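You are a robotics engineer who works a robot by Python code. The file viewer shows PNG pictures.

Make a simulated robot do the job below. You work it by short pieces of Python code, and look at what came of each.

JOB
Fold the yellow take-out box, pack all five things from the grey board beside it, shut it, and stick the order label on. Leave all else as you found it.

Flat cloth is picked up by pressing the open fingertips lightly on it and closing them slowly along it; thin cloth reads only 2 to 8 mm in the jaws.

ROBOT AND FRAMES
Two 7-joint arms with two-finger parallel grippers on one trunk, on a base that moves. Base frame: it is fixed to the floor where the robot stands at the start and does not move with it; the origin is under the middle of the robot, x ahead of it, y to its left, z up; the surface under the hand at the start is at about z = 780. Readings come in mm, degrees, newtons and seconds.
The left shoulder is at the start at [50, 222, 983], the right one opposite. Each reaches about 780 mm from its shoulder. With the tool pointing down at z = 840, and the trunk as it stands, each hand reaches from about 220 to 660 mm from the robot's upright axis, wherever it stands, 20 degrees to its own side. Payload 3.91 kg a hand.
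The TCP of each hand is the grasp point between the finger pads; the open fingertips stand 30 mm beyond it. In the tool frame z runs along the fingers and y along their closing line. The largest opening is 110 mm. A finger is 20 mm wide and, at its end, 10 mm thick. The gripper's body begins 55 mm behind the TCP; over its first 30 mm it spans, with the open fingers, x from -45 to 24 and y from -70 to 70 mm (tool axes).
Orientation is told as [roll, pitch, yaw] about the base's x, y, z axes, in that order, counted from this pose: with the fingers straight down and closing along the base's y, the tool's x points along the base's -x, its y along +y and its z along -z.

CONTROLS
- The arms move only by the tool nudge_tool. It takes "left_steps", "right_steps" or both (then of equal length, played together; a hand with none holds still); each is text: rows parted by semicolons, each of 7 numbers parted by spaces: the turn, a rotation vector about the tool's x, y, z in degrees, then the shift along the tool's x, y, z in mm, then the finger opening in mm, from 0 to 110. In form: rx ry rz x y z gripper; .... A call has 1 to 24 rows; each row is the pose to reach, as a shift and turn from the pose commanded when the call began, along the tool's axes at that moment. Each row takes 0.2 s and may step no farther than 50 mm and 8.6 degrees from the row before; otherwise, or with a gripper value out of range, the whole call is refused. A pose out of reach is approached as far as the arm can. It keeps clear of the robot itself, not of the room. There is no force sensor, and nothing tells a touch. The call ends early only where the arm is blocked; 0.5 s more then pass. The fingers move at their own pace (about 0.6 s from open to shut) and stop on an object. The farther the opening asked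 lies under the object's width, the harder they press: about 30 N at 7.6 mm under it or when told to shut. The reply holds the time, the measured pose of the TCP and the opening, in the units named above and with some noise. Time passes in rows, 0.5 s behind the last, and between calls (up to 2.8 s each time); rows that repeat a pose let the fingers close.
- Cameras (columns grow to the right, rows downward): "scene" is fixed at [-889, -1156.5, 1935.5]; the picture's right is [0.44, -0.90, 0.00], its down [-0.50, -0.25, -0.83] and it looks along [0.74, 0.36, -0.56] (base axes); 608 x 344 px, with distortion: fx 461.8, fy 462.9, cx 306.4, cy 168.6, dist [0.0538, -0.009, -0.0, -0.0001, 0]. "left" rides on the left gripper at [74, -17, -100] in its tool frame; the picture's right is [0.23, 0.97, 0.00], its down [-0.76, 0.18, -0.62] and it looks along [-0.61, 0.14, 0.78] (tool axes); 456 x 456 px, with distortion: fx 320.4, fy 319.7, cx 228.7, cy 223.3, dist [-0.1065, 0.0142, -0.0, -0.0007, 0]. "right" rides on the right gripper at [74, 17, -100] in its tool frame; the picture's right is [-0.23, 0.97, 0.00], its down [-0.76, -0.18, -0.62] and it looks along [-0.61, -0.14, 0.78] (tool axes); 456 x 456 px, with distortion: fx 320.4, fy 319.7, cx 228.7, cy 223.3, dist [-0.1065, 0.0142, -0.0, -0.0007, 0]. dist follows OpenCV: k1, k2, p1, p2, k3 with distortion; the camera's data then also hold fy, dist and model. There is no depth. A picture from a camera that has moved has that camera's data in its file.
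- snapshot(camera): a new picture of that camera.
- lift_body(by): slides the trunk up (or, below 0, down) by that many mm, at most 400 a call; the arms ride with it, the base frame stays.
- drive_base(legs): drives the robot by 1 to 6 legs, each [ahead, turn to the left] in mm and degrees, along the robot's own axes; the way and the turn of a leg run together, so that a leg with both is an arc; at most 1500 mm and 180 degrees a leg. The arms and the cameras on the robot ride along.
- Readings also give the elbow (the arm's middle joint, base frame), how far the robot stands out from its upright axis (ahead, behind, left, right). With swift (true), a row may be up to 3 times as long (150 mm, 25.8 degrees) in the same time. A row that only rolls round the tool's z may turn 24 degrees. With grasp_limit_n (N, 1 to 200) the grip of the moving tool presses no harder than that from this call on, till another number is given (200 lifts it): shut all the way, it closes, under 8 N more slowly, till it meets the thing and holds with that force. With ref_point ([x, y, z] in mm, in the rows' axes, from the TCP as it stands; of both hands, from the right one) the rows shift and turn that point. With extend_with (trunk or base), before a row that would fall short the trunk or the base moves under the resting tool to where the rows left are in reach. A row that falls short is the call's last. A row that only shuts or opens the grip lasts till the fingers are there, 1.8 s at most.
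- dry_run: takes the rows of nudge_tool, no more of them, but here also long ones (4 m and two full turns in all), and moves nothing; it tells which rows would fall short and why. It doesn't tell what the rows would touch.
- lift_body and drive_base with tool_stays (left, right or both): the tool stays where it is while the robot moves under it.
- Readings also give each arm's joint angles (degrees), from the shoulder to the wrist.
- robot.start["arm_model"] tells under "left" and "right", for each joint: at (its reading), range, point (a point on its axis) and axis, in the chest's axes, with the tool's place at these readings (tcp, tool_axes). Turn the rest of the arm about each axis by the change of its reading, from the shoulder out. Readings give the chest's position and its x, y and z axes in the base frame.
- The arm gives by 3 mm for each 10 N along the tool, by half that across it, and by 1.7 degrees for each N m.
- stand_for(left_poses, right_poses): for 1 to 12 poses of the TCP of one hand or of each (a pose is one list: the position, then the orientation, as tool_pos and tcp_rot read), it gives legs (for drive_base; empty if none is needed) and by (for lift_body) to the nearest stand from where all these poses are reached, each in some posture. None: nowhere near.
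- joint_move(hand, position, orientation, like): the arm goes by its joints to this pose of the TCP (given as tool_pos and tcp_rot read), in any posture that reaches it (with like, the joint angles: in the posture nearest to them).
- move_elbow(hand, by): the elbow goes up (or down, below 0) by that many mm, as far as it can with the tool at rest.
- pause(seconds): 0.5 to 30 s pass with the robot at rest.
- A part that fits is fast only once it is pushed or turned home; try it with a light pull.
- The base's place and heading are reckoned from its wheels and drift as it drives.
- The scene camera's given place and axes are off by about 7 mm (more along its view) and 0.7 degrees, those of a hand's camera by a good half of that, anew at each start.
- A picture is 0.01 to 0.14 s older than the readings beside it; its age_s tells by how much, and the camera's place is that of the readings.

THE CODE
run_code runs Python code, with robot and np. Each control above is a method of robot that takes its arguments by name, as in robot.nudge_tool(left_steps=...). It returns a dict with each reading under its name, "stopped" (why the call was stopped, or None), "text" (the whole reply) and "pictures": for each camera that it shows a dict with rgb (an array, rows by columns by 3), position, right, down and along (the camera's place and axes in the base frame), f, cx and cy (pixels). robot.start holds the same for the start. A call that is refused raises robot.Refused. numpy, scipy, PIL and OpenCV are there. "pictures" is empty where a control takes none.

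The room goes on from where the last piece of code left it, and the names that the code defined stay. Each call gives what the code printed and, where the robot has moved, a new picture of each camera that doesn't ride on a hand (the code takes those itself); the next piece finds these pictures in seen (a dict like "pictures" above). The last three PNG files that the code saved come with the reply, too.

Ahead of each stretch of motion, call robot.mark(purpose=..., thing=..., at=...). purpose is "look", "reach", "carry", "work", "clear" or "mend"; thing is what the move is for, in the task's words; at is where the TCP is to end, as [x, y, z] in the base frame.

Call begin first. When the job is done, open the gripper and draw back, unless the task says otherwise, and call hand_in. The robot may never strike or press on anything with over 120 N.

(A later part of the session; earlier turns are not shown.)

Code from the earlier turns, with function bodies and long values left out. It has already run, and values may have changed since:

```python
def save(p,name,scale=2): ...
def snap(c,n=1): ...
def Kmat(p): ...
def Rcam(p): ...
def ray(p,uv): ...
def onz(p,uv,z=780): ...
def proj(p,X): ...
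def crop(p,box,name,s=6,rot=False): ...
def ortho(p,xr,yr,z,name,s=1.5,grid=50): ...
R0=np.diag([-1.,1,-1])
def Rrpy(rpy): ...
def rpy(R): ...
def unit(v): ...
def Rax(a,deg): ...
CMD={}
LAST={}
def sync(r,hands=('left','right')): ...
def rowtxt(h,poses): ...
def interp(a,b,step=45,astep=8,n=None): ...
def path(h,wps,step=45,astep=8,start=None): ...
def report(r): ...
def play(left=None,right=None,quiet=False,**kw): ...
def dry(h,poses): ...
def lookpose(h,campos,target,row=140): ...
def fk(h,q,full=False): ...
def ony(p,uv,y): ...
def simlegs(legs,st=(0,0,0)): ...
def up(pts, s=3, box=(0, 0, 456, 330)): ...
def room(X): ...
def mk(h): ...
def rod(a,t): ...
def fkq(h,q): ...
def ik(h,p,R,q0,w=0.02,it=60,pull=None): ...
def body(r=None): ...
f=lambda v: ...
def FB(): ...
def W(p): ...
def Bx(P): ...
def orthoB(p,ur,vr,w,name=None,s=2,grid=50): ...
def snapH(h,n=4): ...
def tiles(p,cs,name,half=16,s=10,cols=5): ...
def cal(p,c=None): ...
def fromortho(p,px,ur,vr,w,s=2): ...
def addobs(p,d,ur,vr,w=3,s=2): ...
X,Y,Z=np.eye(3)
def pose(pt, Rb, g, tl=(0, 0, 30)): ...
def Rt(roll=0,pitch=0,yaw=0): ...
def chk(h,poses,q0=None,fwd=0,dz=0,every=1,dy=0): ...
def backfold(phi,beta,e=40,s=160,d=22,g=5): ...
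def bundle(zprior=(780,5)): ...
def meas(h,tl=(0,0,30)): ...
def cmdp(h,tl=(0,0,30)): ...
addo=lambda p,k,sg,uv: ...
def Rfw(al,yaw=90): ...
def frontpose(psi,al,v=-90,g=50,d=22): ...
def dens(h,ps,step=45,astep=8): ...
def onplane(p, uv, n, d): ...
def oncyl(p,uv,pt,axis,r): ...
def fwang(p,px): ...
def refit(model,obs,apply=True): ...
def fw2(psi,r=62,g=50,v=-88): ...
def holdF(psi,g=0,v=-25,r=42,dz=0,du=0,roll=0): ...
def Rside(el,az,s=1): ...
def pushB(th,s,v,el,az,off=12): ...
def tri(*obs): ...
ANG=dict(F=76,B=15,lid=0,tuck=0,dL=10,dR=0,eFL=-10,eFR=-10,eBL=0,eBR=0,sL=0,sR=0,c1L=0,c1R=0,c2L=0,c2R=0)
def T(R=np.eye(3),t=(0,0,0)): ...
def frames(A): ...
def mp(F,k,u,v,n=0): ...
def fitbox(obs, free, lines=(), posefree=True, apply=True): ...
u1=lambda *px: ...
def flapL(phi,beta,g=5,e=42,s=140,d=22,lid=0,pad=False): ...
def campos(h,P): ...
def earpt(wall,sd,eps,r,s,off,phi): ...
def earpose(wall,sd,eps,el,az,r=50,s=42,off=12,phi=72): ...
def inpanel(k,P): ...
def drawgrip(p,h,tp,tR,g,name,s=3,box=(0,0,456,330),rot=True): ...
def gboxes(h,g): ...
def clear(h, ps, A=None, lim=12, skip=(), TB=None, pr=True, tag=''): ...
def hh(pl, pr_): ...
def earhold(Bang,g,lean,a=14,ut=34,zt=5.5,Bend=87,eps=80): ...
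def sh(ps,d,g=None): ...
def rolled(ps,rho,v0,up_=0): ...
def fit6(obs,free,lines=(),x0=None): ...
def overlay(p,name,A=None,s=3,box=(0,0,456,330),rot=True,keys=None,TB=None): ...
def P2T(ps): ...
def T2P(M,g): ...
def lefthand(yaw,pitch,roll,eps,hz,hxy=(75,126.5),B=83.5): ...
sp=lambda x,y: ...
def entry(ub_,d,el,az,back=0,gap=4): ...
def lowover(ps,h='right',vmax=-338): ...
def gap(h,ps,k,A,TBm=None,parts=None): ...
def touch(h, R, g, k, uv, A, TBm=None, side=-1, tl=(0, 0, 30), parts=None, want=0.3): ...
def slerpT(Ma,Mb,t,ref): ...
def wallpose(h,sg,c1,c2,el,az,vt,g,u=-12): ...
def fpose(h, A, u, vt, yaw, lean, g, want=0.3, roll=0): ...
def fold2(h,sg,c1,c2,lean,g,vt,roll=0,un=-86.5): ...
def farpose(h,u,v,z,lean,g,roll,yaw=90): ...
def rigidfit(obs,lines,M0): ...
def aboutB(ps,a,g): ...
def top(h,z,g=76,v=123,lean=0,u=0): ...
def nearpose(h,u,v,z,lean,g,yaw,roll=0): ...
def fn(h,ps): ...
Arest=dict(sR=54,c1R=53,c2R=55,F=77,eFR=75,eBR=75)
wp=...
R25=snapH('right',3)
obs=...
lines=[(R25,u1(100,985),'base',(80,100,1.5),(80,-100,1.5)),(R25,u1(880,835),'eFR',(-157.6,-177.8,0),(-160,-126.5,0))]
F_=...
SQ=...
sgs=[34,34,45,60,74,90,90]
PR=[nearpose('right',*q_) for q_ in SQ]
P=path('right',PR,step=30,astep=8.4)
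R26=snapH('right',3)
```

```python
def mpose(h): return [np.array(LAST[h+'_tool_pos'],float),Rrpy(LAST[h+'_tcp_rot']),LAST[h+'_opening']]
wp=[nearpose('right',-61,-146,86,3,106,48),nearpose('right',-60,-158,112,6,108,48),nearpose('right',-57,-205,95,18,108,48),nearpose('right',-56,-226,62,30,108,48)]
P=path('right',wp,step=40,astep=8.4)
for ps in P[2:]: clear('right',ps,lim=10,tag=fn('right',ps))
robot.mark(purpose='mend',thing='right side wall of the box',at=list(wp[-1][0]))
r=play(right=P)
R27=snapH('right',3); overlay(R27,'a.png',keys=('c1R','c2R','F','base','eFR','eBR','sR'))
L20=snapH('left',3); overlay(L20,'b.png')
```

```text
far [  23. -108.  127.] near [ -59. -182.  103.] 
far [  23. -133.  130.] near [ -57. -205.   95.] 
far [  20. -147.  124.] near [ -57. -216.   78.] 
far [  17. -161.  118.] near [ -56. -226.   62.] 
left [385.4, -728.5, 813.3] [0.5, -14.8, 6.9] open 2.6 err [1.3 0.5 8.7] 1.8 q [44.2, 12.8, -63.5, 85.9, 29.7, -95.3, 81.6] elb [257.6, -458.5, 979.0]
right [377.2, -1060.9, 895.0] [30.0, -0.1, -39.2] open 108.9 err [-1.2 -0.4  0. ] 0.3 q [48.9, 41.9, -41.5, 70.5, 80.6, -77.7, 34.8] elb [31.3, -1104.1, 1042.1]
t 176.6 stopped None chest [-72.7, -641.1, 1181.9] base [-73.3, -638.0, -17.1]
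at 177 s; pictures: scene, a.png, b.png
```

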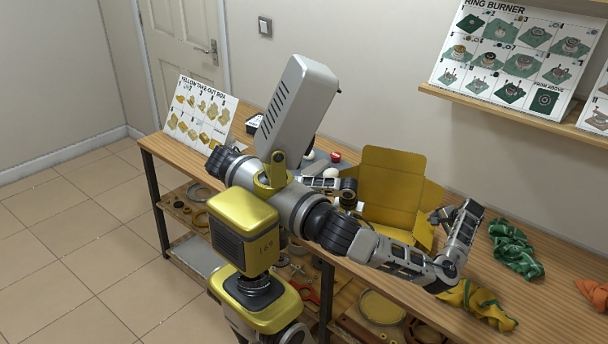

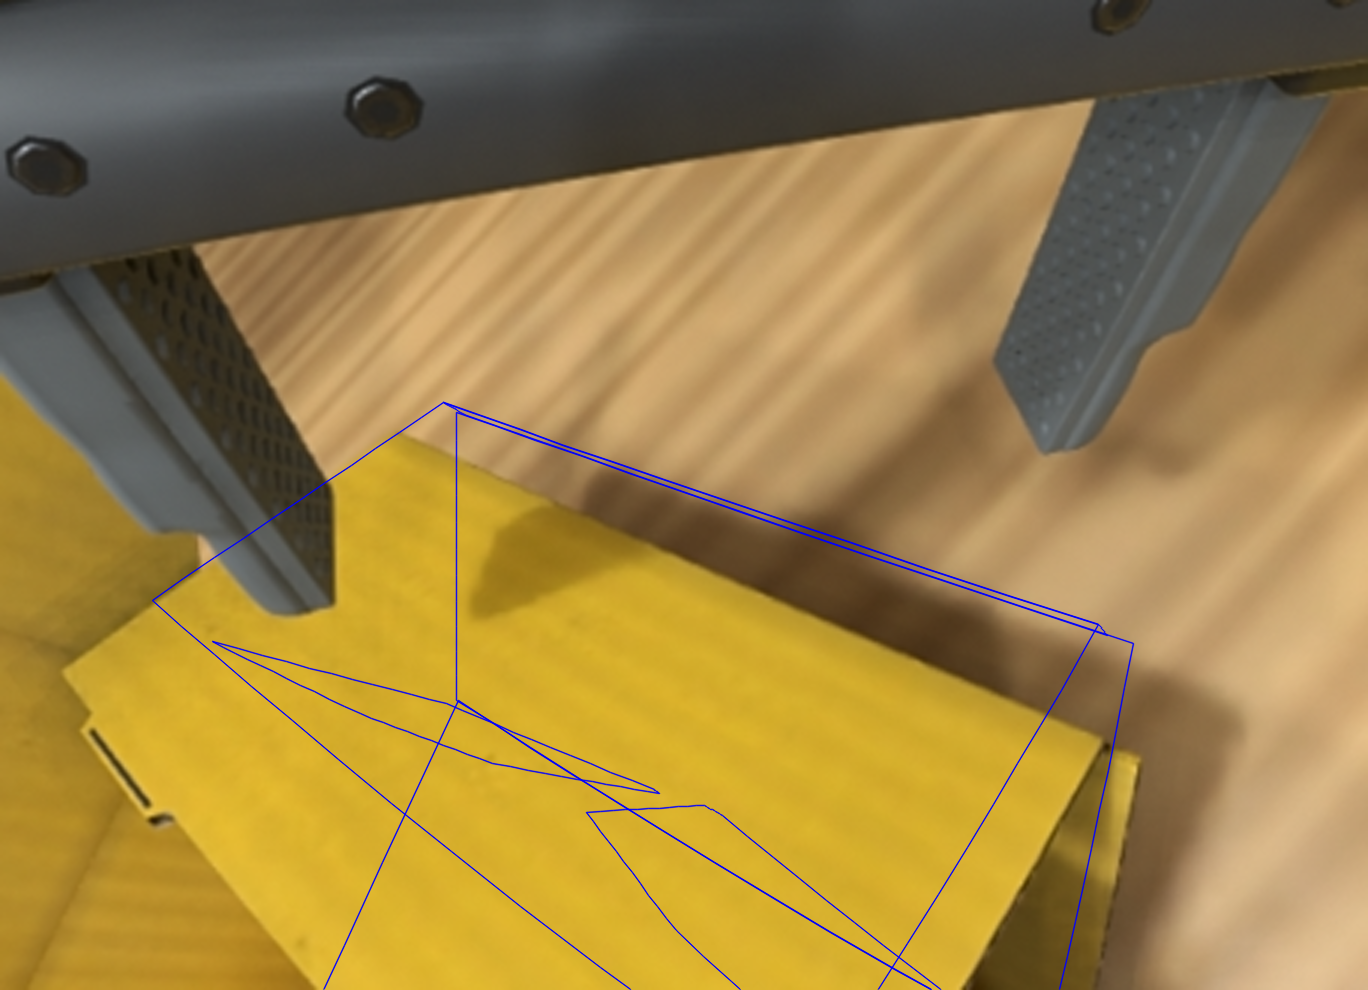

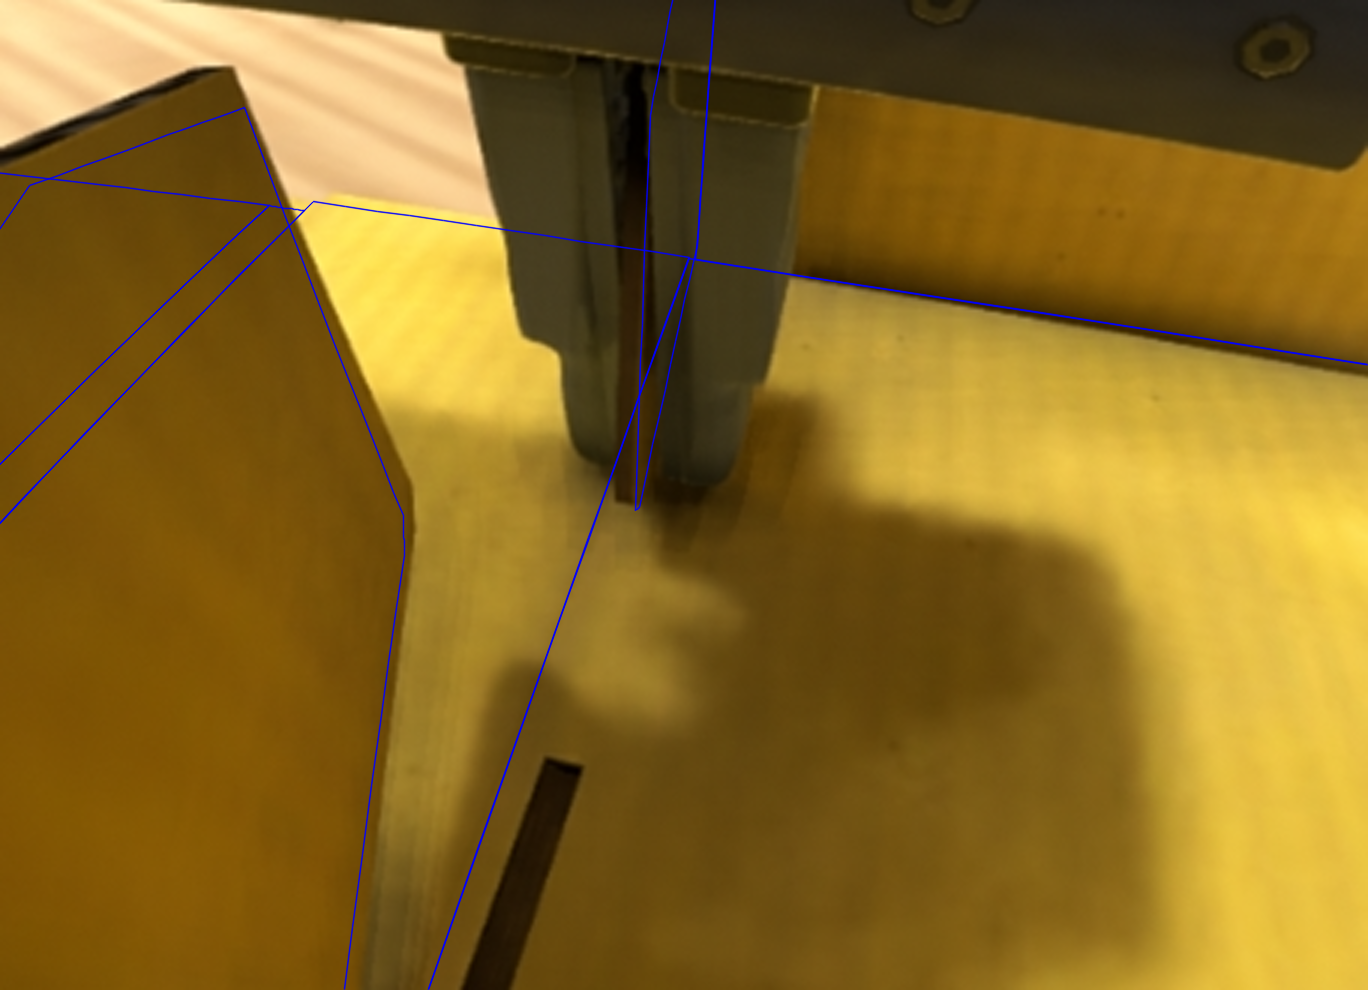

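```python
ANG.update(sR=48)
obs=[(R27,u1(1105,742),'c2R',(-78,-219.5,-1.5)),(R27,u1(400,434),'c2R',(78,-219.5,-1.5)),(R27,u1(63,670),'c2R',(75.2,-298,-1.5)),(R27,u1(1138,762),'sR',(-82,-211,0)),(R27,u1(147,822),'c2R',(28.8,-301,-1.5))]
lines=[(R27,u1(322,985),'c2R',(70,-298,-1.5),(-70,-298,-1.5)),(R27,u1(1101,985),'sR',(-82,-211,0),(-82,-128,0)),(L20,u1(1360,374),'base',(80,100,1.5),(80,-100,1.5)),(L20,u1(795,277),'base',(80,100,1.5),(80,-100,1.5))]
fitbox(obs,['c1R','c2R','sR'],lines)
overlay(R27,'a.png',keys=('c1R','c2R','F','base','eFR','eBR','sR'))
def pushwall(h,sg,lean,depth,u=-58,yaw=48,g=108,c=(55,55),want=0.3):
    # near pad on the outer wall's top corner, its tip 'depth' past that corner
    s=1 if h=='left' else -1; n='L' if s>0 else 'R'; A=dict(ANG,**{'s'+n:sg,'c1'+n:c[0],'c2'+n:c[1]})
    R=Rax(Z,s*yaw)@Rax(X,-s*lean)@R0; cn=mp(frames(A),'s'+n,u,s*211,-1.5); parts=('tip-','fin-') if s<0 else ('tip+','fin+'); off=40.
    for it in range(30):
        ps=pose(cn+[0,s*off,0],R,g,tl=(0,s*g/2,30-depth)); d=min(gap(h,ps,k+n,A,parts=parts) for k in ('s','c1'))-want
        if d<0.15: break
        off-=d
    clear(h,ps,dict(A,**{'eF'+n:max(sg,79),'eB'+n:max(sg,82)}),lim=9,tag=f'{sg} '+fn(h,ps))
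    return ps
s0=ANG['sR']
PR=[pushwall('right',s0,33,26,want=10),pushwall('right',s0,33,26),pushwall('right',s0+12,31,26),pushwall('right',s0+24,28,26),pushwall('right',82,25,26),pushwall('right',90,23,26)]
```

```text
shift [-4.1  2.8 -1.3] sd [0.8 1.6 0.3] {'c1R': (48.4, 8.5), 'c2R': (50.9, 8.6), 'sR': (47.1, 1.0)} max res 1.0
47.094582792211924 far [  23. -132.  101.] near [ -47. -195.   39.] c2R:tip++3
47.094582792211924 far [  23. -121.  101.] near [ -47. -185.   39.] sR:tip-+3,fin-+1 c1R:tip-+3,fin-+0 c2R:tip++0,fin-+5
59.094582792211924 far [  24. -107.  108.] near [ -48. -172.   50.] sR:tip-+2,fin-+1 c1R:tip-+3,fin-+0 c2R:fin-+7
71.09458279221192 far [ 25. -90. 110.] near [ -49. -157.   57.] sR:tip-+1,fin-+1 c1R:tip-+3,fin-+0 c2R:fin-+7
82 far [ 26. -77. 108.] near [ -50. -145.   60.] eFR:tip-+5 sR:tip-+1,fin-+3 c1R:tip-+4,fin-+3
90 far [ 27. -67. 105.] near [ -50. -137.   61.] eFR:tip-+3,fin-+7 sR:tip-+0,fin-+6 c1R:tip-+7,fin-+6
at 177 s; pictures: a.png
```

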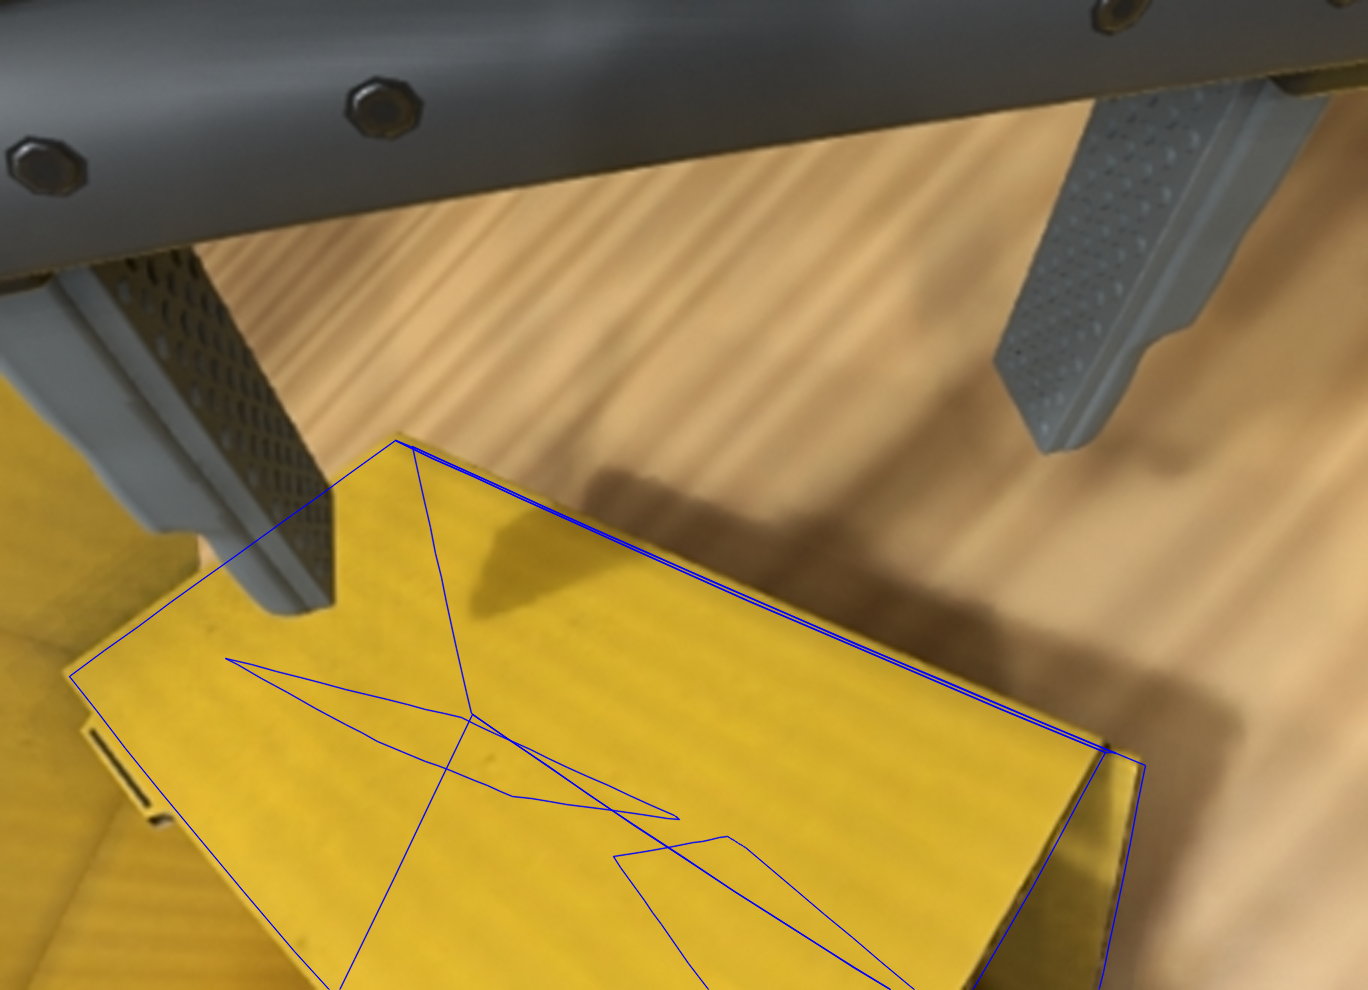

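```python
cc=(49,51)
PR=[pushwall('right',s0,37,24,want=14,c=cc),pushwall('right',s0,37,24,c=cc),pushwall('right',s0+10,35,24,c=cc),pushwall('right',s0+20,31,24,c=cc),pushwall('right',77,27,25,c=cc),pushwall('right',87,23,26,c=cc)]
P=path('right',PR,step=25,astep=8.4); print(len(P))
robot.mark(purpose='work',thing='right side wall of the box',at=list(PR[-1][0]))
r=play(right=P[:-2],quiet=True); e=np.array(LAST['right_tool_pos'])-CMD['right'][0]; print(e.round(1))
if np.linalg.norm(e)<4: r=play(right=P[-2:])
print(fn('right',mpose('right')))
R28=snapH('right',3); overlay(R28,'a.png',A=dict(ANG,sR=87,eFR=90,eBR=90),keys=('c1R','c2R','F','base','eFR','eBR'))
```

```text
47.094582792211924 far [  20. -139.  110.] near [ -47. -199.   42.] c2R:tip++3
47.094582792211924 far [  20. -124.  110.] near [ -47. -185.   42.] sR:tip-+2,fin-+1 c1R:tip-+2,fin-+0 c2R:tip+-3,fin-+5
57.094582792211924 far [  21. -112.  116.] near [ -48. -174.   51.] sR:tip-+1,fin-+1 c1R:tip-+2,fin-+0 c2R:tip++4,fin-+6
67.09458279221192 far [ 23. -97. 115.] near [ -49. -162.   57.] sR:tip-+1,fin-+1 c1R:tip-+2,fin-+0 c2R:fin-+7
77 far [ 25. -83. 111.] near [ -50. -151.   60.] eFR:tip-+8 sR:tip-+1,fin-+2 c1R:tip-+3,fin-+2 c2R:fin-+9
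87 far [ 27. -71. 105.] near [ -50. -140.   60.] eFR:tip-+4,fin-+8 sR:tip-+0,fin-+5 c1R:tip-+6,fin-+5
7
[-1.3 -1.5 -0.1]
left [385.4, -728.7, 813.3] [0.5, -14.8, 6.8] open 2.6 err [1.3 0.3 8.7] 1.7 q [44.2, 12.8, -63.6, 85.9, 29.7, -95.3, 81.6] elb [256.9, -459.8, 980.3]
right [367.7, -969.6, 890.2] [22.9, -0.4, -40.8] open 109.0 err [-0.3 -2.   1.1] 0.4 q [47.5, 38.4, -47.5, 86.9, 69.0, -79.8, 56.8] elb [39.9, -1089.0, 1028.0]
t 178.8 stopped None chest [-72.7, -641.0, 1181.9] base [-73.3, -638.1, -17.1]
far [ 27. -72. 106.] near [ -51. -143.   61.]
at 179 s; pictures: scene, a.png
```

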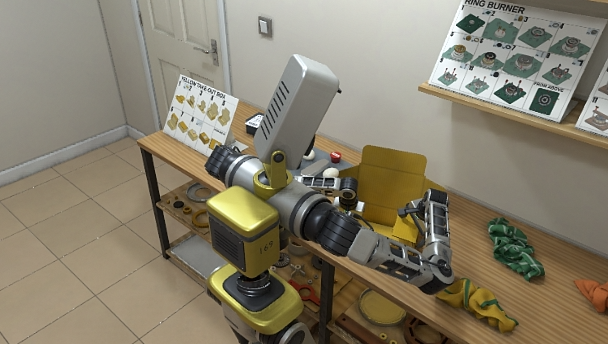

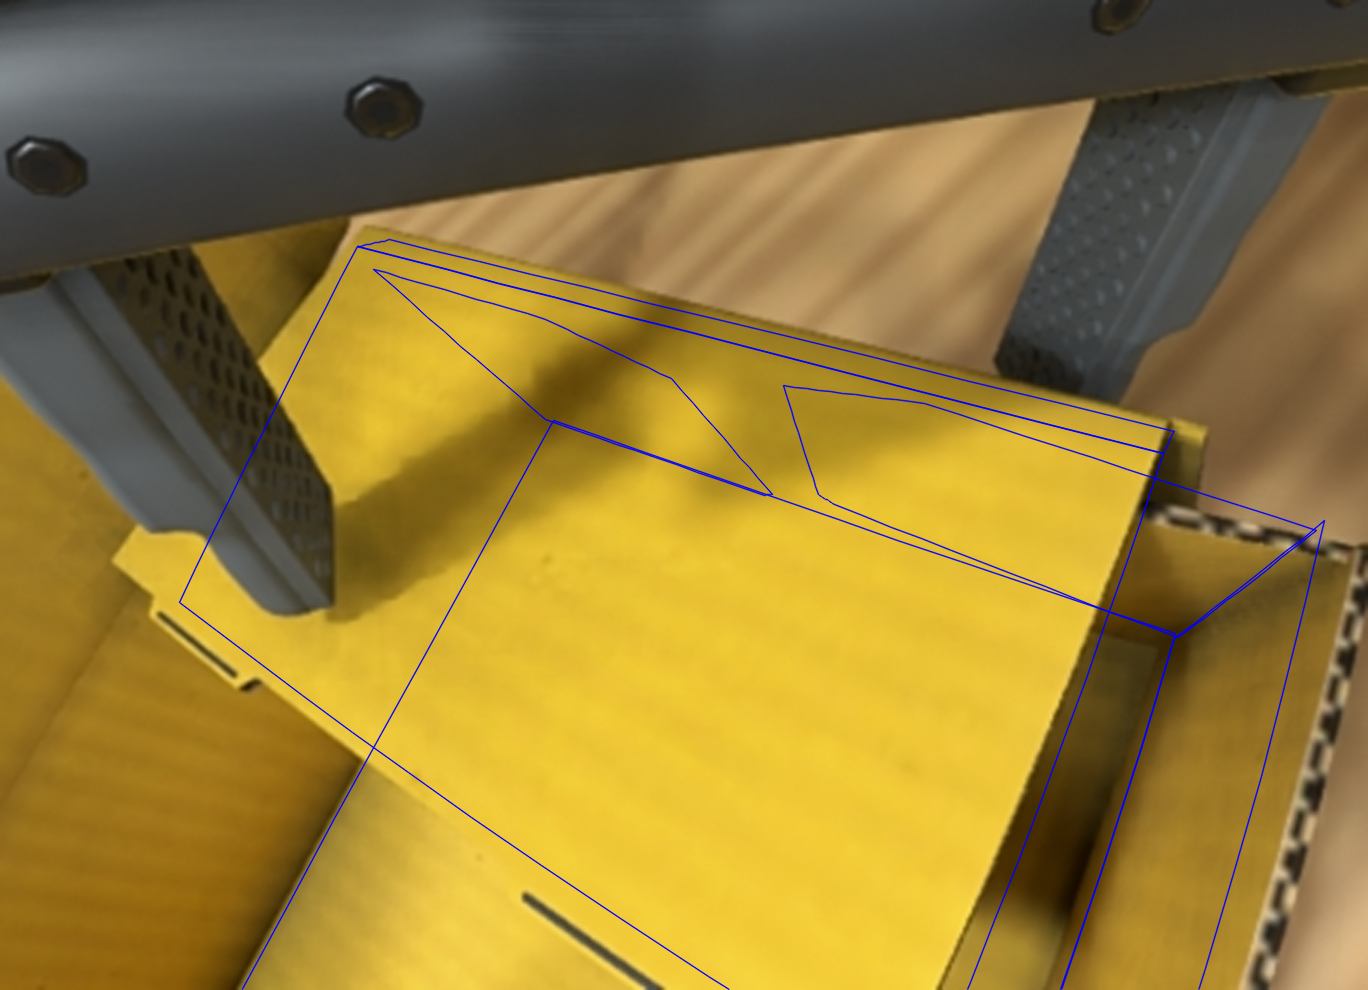

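```python
ANG.update(sR=86,eFR=88,eBR=88)
obs=[(R28,u1(1168,424),'c2R',(-78,-219.5,-1.5)),(R28,u1(363,227),'c2R',(78,-219.5,-1.5)),(R28,u1(112,560),'c2R',(75.2,-298,-1.5)),(R28,u1(1207,429),'sR',(-82,-211,0)),(R28,u1(241,690),'c2R',(28.8,-301,-1.5)),(R28,u1(1160,645),'base',(-80,-125,1.5)),(R28,u1(1360,553),'F',(-162.5,-127,0))]
lines=[(R28,u1(942,985),'c2R',(-78,-219.5,-1.5),(-75.2,-298,-1.5)),(R28,u1(240,985),'base',(80,100,1.5),(80,-100,1.5)),(R28,u1(362,762),'base',(80,100,1.5),(80,-100,1.5)),(R28,u1(1050,985),'base',(-80,100,1.5),(-80,-100,1.5)),(R28,u1(1257,985),'F',(-162.5,100,0),(-162.5,-100,0)),(R28,u1(1160,513),'eFR',(-157.6,-177.8,0),(-160,-126.5,0))]
fitbox(obs,['c1R','c2R','sR','F','eFR'],lines)
print(fn('right',mpose('right')))
F_=frames(ANG)
for k,m in (('c2R',(0,-298)),('c2R',(0,-265)),('c2R',(0,-219.5)),('sR',(0,-211)),('eFR',(-157.6,-177.8))): print(k,mp(F_,k,*m).round())
overlay(R28,'a.png',keys=('c1R','c2R','F','base','eFR','eBR','sR'))
```

```text
shift [ 0.8  1.  -0.3] sd [0.6 0.9 0.3] {'c1R': (43.0, 8.0), 'c2R': (47.3, 8.0), 'sR': (85.0, 0.9), 'F': (75.0, 0.6), 'eFR': (98.4, 3.2)} max res 0.8
far [ 26. -73. 106.] near [ -51. -144.   61.]
c2R [  0. -52.  97.]
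c2R [  0. -85.  95.]
c2R [   0. -130.   91.]
sR [   0. -135.   84.]
eFR [ -52. -119.   88.]
at 179 s; pictures: a.png
```

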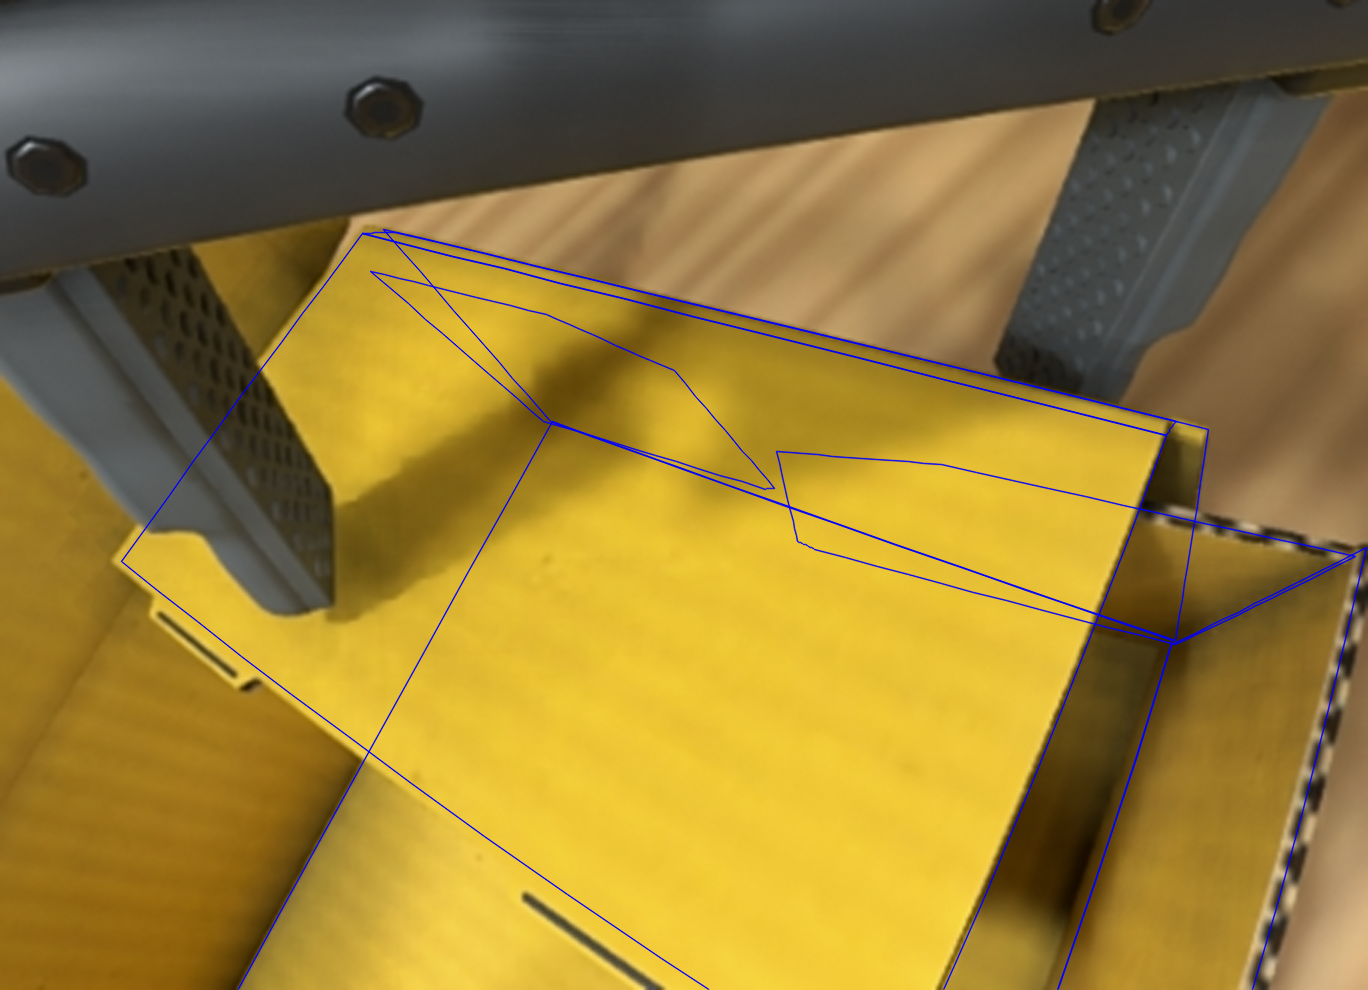

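```python
def err(h): return FB().T@(np.array(LAST[h+'_tool_pos'])-CMD[h][0])
P=[nearpose('right',-62,-137.5,62,19,108,50),nearpose('right',-75,-136.5,58,14,108,52)]
print([fn('right',p) for p in P])
r=play(right=P,quiet=True); print(err('right').round(1),fn('right',mpose('right')))
for dz in (-8,-8):
    if err('right')[2]>1.5: break
    r=play(right=[sh(CMD['right'],(0,0,dz))],quiet=True); print(err('right').round(1),fn('right',mpose('right')))
R29=snapH('right',3); overlay(R29,'a.png',A=dict(ANG,sR=91,c1R=55,c2R=55,eFR=95,eBR=90),keys=('c1R','c2R','F','base','eFR','eBR'))
```

```text
['far [ 20. -69.  99.] near [ -62. -137.   62.]', 'far [ 11. -69.  85.] near [ -75. -137.   58.]']
[ 3.4 -2.   5.2] far [ 16. -71.  92.] near [ -71. -139.   62.]
at 180 s; pictures: scene, a.png
```

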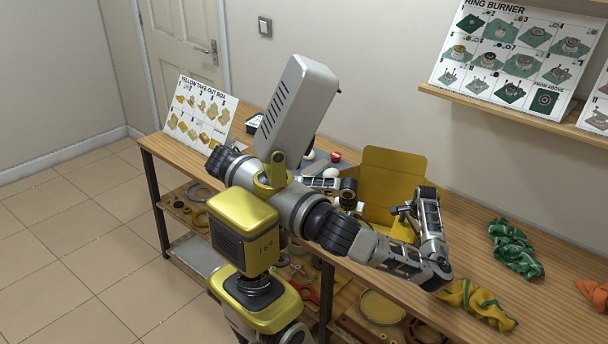

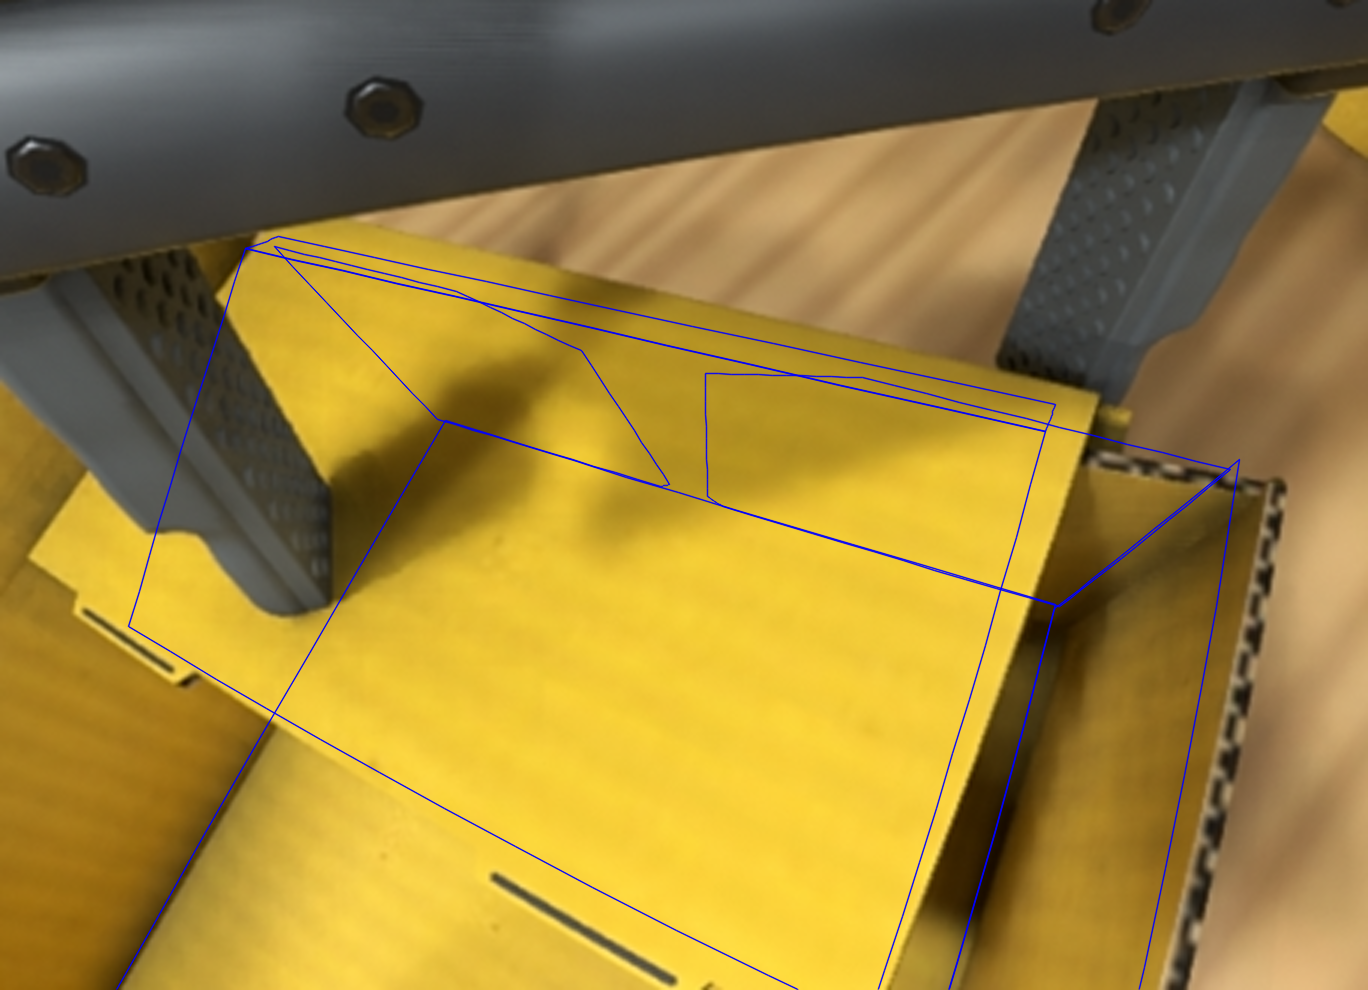

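```python
SQ=[(13,-71,90.3,6,108,0,52),(8,-71,89.3,-2,108,0,55),(3,-71,89.3,-2,108,0,63),(-2,-71,89.3,-2,108,0,71),(-7,-71,89.3,-1,108,0,79),(-9,-71,89.8,6,108,0,84),(-9,-71,90.3,12,108,0,90)]
PR=[farpose('right',*q_) for q_ in SQ]
for ps in PR: clear('right',ps,dict(sR=90,c1R=44,c2R=45,F=72,eFR=100),lim=9,tag=fn('right',ps))
robot.mark(purpose='work',thing='front wall of the box',at=list(PR[-1][0]))
r=play(right=path('right',PR,astep=8.55))
print(err('right').round(1),fn('right',mpose('right')))
R30=snapH('right',3); overlay(R30,'a.png',A=dict(ANG,sR=90,c1R=44,c2R=45,F=72,eFR=100,eBR=90),keys=('c1R','c2R','F','base','eFR','eBR'))
```

```text
far [ 13. -71.  90.] near [ -76. -140.   78.] eFR:tip-+8 sR:tip-+3 c1R:tip-+5 c2R:tip+-3
far [  8. -71.  89.] near [ -85. -136.   93.] c2R:tip+-4
far [  3. -71.  89.] near [ -98. -122.   93.] c2R:tip+-4
far [ -2. -71.  89.] near [-109. -108.   93.] c2R:tip+-4
far [ -7. -71.  89.] near [-118.  -93.   91.] c2R:tip+-4
far [ -9. -71.  90.] near [-121.  -83.   78.] c2R:tip+-4
far [ -9. -71.  90.] near [-120.  -71.   67.] c2R:tip+-3
left [383.5, -728.3, 813.8] [0.4, -14.8, 5.8] open 2.3 err [-0.6  0.7  9.2] 1.5 q [44.2, 12.9, -63.7, 86.1, 29.8, -95.1, 81.0] elb [256.3, -458.3, 979.8]
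right [311.3, -929.1, 890.4] [12.6, 0.2, -83.3] open 108.8 err [-1.3  0.1  3. ] 0.7 q [43.1, 37.5, -50.6, 106.6, 51.2, -93.4, 117.2] elb [32.7, -1084.2, 1012.2]
t 181.5 stopped None chest [-72.9, -641.0, 1181.6] base [-73.3, -638.1, -17.1]
[-1.2  0.3  3. ] far [-10. -71.  94.] near [-121.  -70.   69.]
at 182 s; pictures: scene, a.png
```

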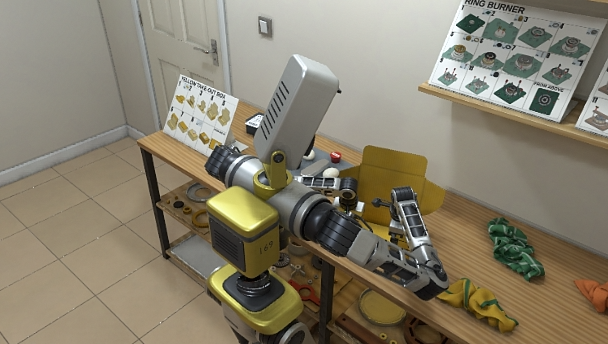

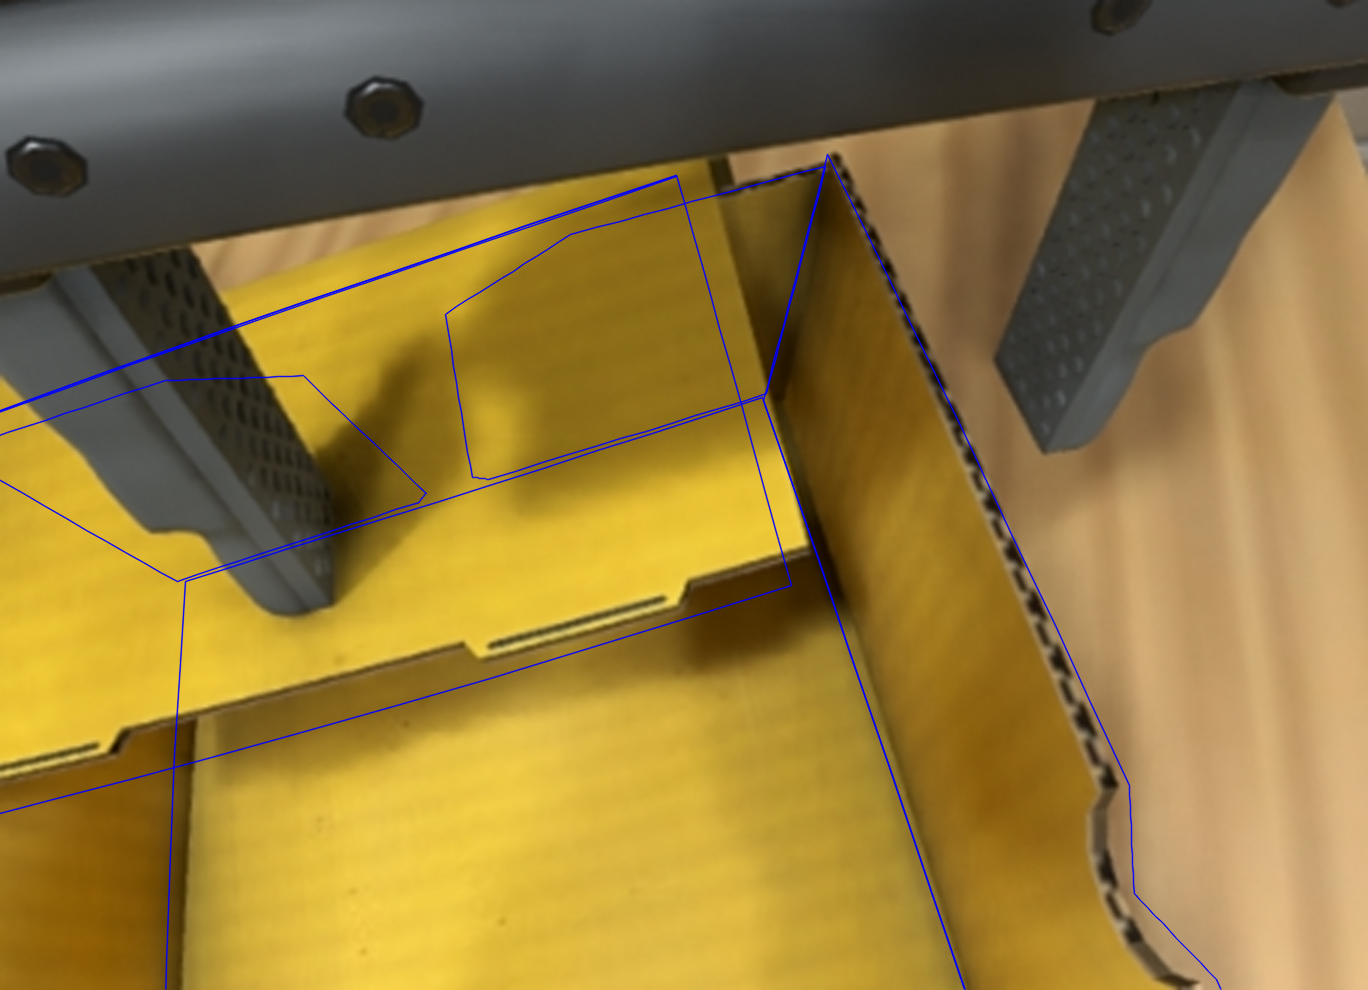

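```python
ANG.update(sR=87,c1R=44,c2R=45,F=72)
obs=[(R30,u1(809,548),'c2R',(-75.2,-298,-1.5)),(R30,u1(479,657),'c2R',(-28.8,-301,-1.5)),(R30,u1(110,751),'c2R',(28.8,-301,-1.5)),(R30,u1(833,157),'F',(-162.5,-127,0)),(R30,u1(1105,790),'F',(-162.5,-11,0))]
lines=[(R30,u1(708,160),'c2R',(-78,-219.5,-1.5),(-75.2,-298,-1.5)),(R30,u1(183,985),'base',(80,100,1.5),(80,-100,1.5)),(R30,u1(197,720),'base',(80,100,1.5),(80,-100,1.5)),(R30,u1(963,985),'base',(-80,100,1.5),(-80,-100,1.5)),(R30,u1(830,600),'base',(-80,100,1.5),(-80,-100,1.5)),(R30,u1(720,191),'eFR',(-157.6,-177.8,0),(-160,-126.5,0)),(R30,u1(228,292),'c2R',(70,-219.5,-1.5),(-70,-219.5,-1.5))]
fitbox(obs,['c1R','sR','F','eFR'],lines)
print(fn('right',mpose('right')))
SQ=[(-8,-71,92,13,97,0,90),(-7,-71,86,14,87,0,90),(-6,-73,75,13,80,0,90),(-5,-77,63,9,76,-2,90)]
PR=[farpose('right',*q_) for q_ in SQ]; print([fn('right',p) for p in PR])
robot.mark(purpose='work',thing='right inner wall of the box',at=list(PR[-1][0]))
r=play(right=PR[:3],quiet=True); print(err('right').round(1),fn('right',mpose('right')))
R31=snapH('right',3); overlay(R31,'a.png',A=dict(ANG,sR=87,c1R=56,c2R=56,F=86,eFR=92,eBR=90),keys=('c1R','c2R','F','base','eFR','eBR'))
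```

```text
shift [-1.7 -2.6 -1.9] sd [0.6 1.1 0.4] {'c1R': (50.3, 1.5), 'sR': (86.2, 0.9), 'F': (75.7, 0.6), 'eFR': (98.2, 4.1)} max res 2.9
far [ -6. -69.  94.] near [-117.  -72.   69.]
['far [ -8. -71.  92.] near [-107.  -71.   69.]', 'far [ -7. -71.  86.] near [-96. -71.  64.]', 'far [ -6. -73.  75.] near [-89. -73.  56.]', 'far [ -5. -77.  63.] near [-85. -77.  50.]']
[-5.   2.7  8.6] far [-11. -70.  85.] near [-92. -71.  64.]
at 183 s; pictures: scene, a.png
```

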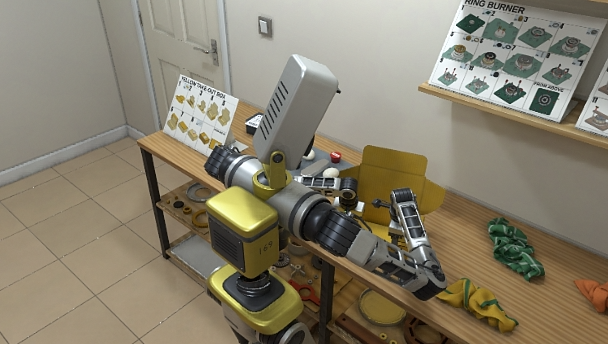

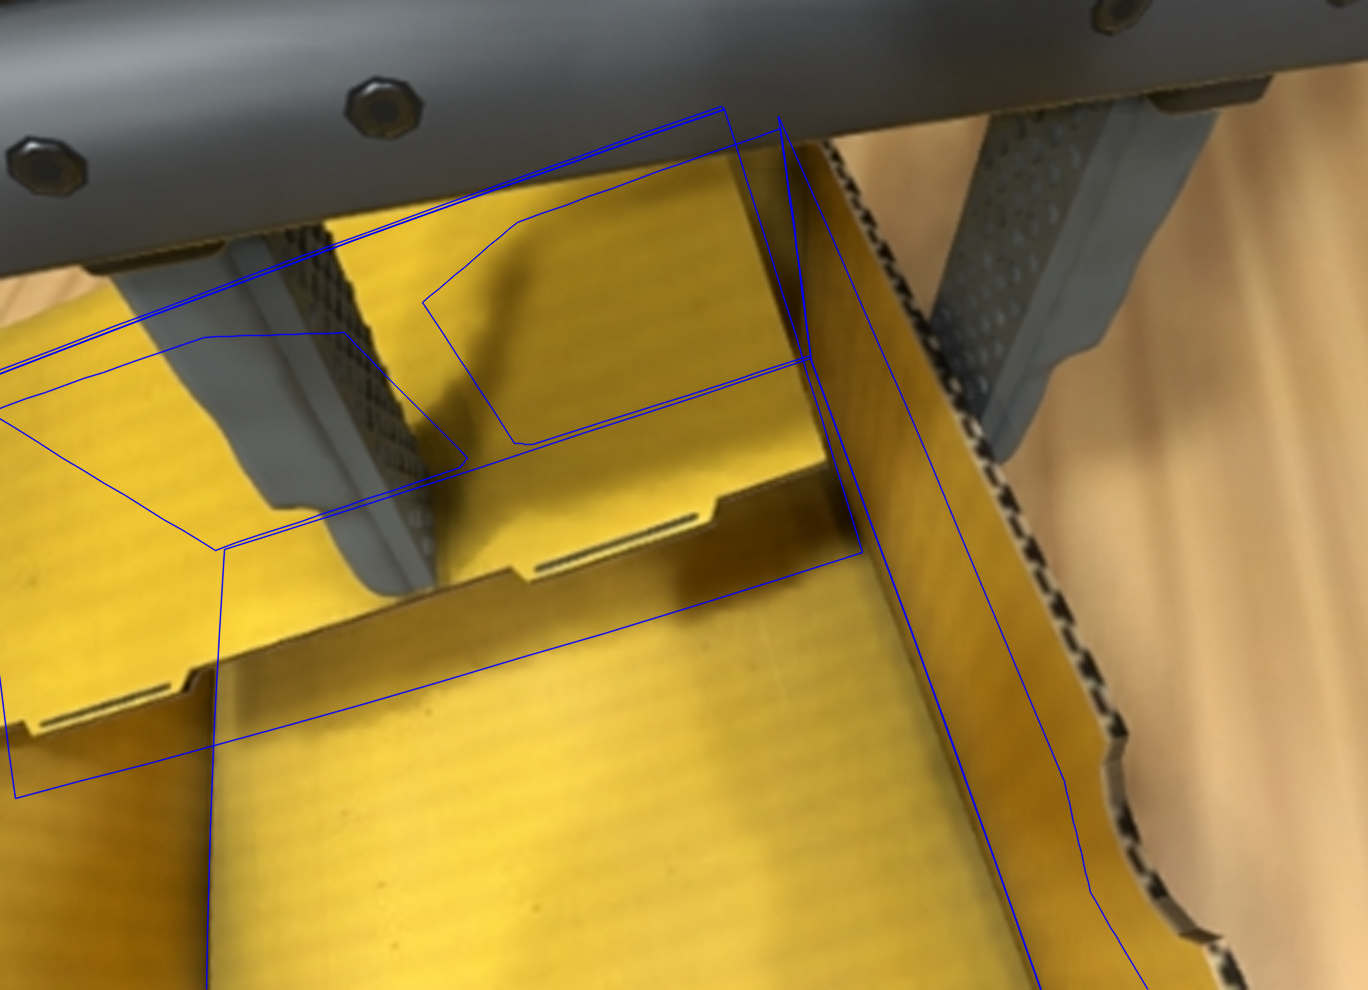

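```python
wp=[farpose('right',-10,-72,100,15,92,0,90),farpose('right',-18,-110,128,22,92,0,88),farpose('right',-18,-165,122,25,85,0,80),farpose('right',-5,-196,100,28,78,0,76)]
P=path('right',wp,step=40,astep=8.4)
for ps in P: clear('right',ps,dict(sR=48,c1R=50,c2R=50,F=76,eFR=80),lim=10,tag=fn('right',ps))
robot.mark(purpose='mend',thing='right side wall of the box',at=list(wp[-1][0]))
r=play(right=P)
ANG.update(sR=48,c1R=50,c2R=50,F=76,eFR=80)
R32=snapH('right',3); overlay(R32,'a.png',keys=('c1R','c2R','F','base','eFR','eBR','sR'))
```

```text
far [-10. -72. 100.] near [-104.  -72.   75.] F:tip-+2
far [-14. -91. 114.] near [-106.  -93.   83.] F:tip-+4
far [ -18. -110.  128.] near [-108. -113.   92.] 
far [ -18. -137.  125.] near [-103. -146.   88.] 
far [ -18. -165.  122.] near [ -98. -179.   84.] 
far [ -11. -180.  111.] near [ -87. -197.   72.] 
far [  -5. -196.  100.] near [ -76. -214.   61.] 
left [384.8, -729.8, 814.7] [0.4, -14.7, 6.3] open 2.3 err [ 0.7 -0.8 10.1] 1.5 q [44.2, 12.8, -63.6, 86.0, 29.8, -95.2, 81.4] elb [259.9, -459.6, 977.3]
right [337.4, -1067.2, 885.0] [28.0, 0.1, -70.7] open 77.7 err [ 0.1 -1.5 -0.8] 0.3 q [37.2, 52.6, -40.3, 93.3, 66.4, -67.0, 79.0] elb [-33.6, -1124.7, 1039.7]
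t 184.4 stopped None chest [-73.0, -641.6, 1182.5] base [-73.3, -638.1, -17.1]
at 184 s; pictures: scene, a.png
```

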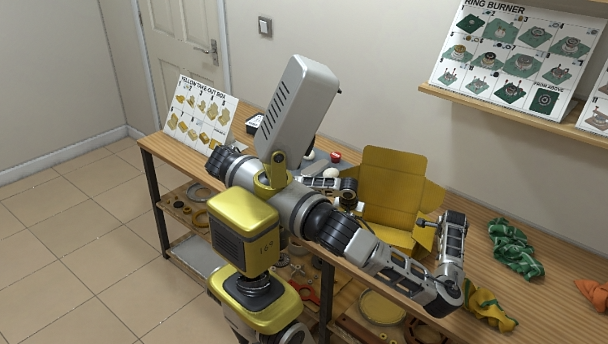

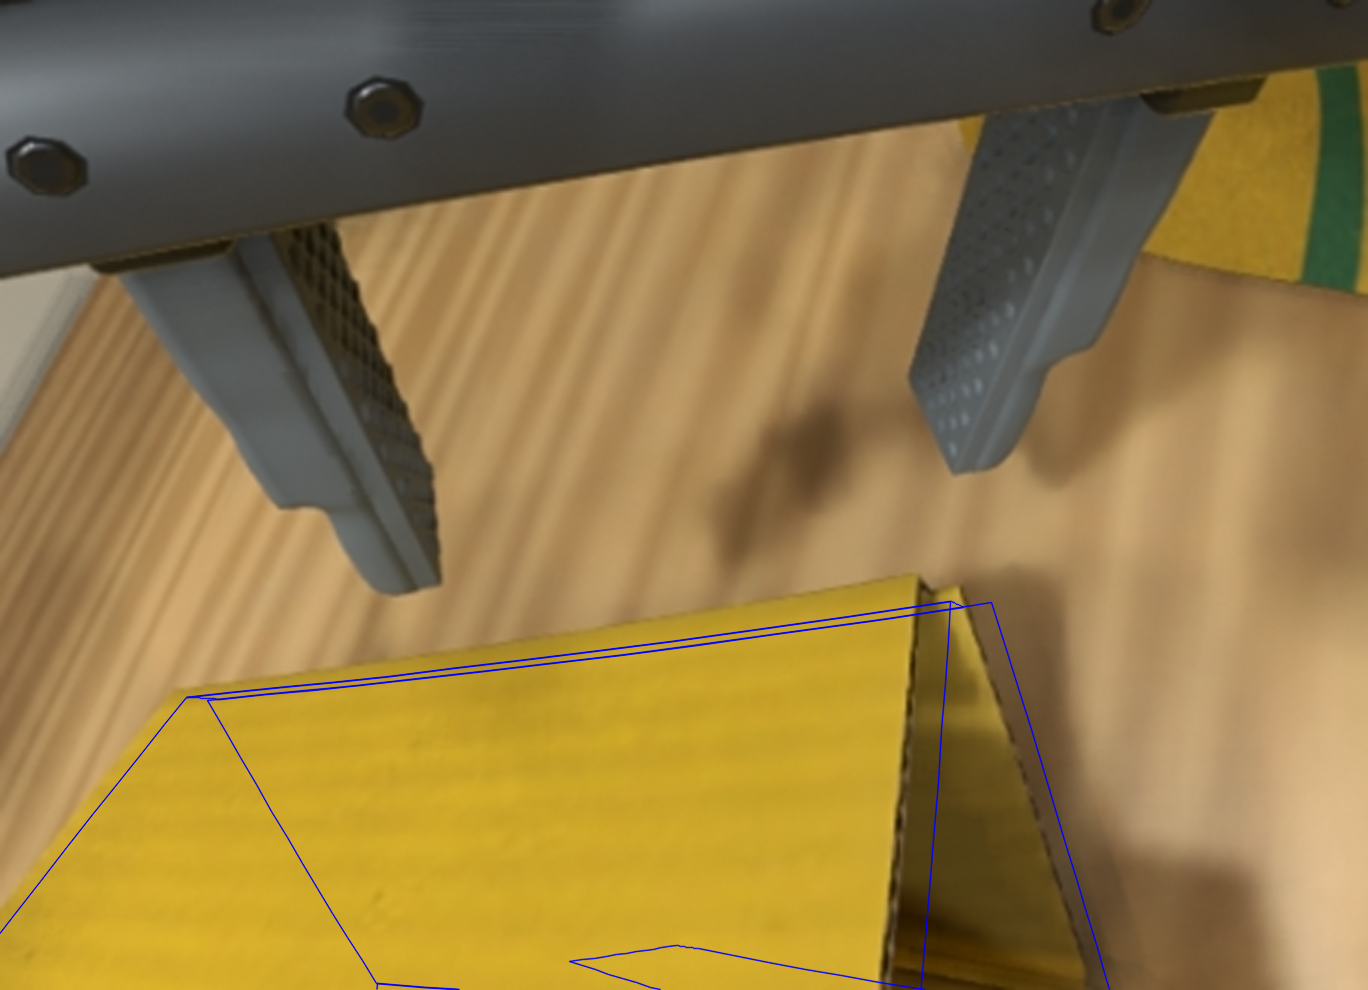

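```python
L21=snapH('left',3); overlay(L21,'b.png')
obs=[(R32,u1(919,574),'c2R',(-78,-219.5,-1.5)),(R32,u1(173,691),'c2R',(78,-219.5,-1.5)),(R32,u1(959,588),'sR',(-82,-211,0))]
lines=[(R32,u1(880,985),'c2R',(-78,-219.5,-1.5),(-75.2,-298,-1.5)),(R32,u1(0,908),'c2R',(78,-219.5,-1.5),(75.2,-298,-1.5)),(R32,u1(1090,985),'sR',(-82,-211,0),(-82,-128,0))]
fitbox(obs,['c1R','sR'],lines,apply=False)
```

```text
shift [ 0.9 -1.   1. ] sd [1.4 1.5 0.5] {'c1R': (50.7, 1.4), 'sR': (47.2, 1.3)} max res 0.4
at 184 s; pictures: b.png
```

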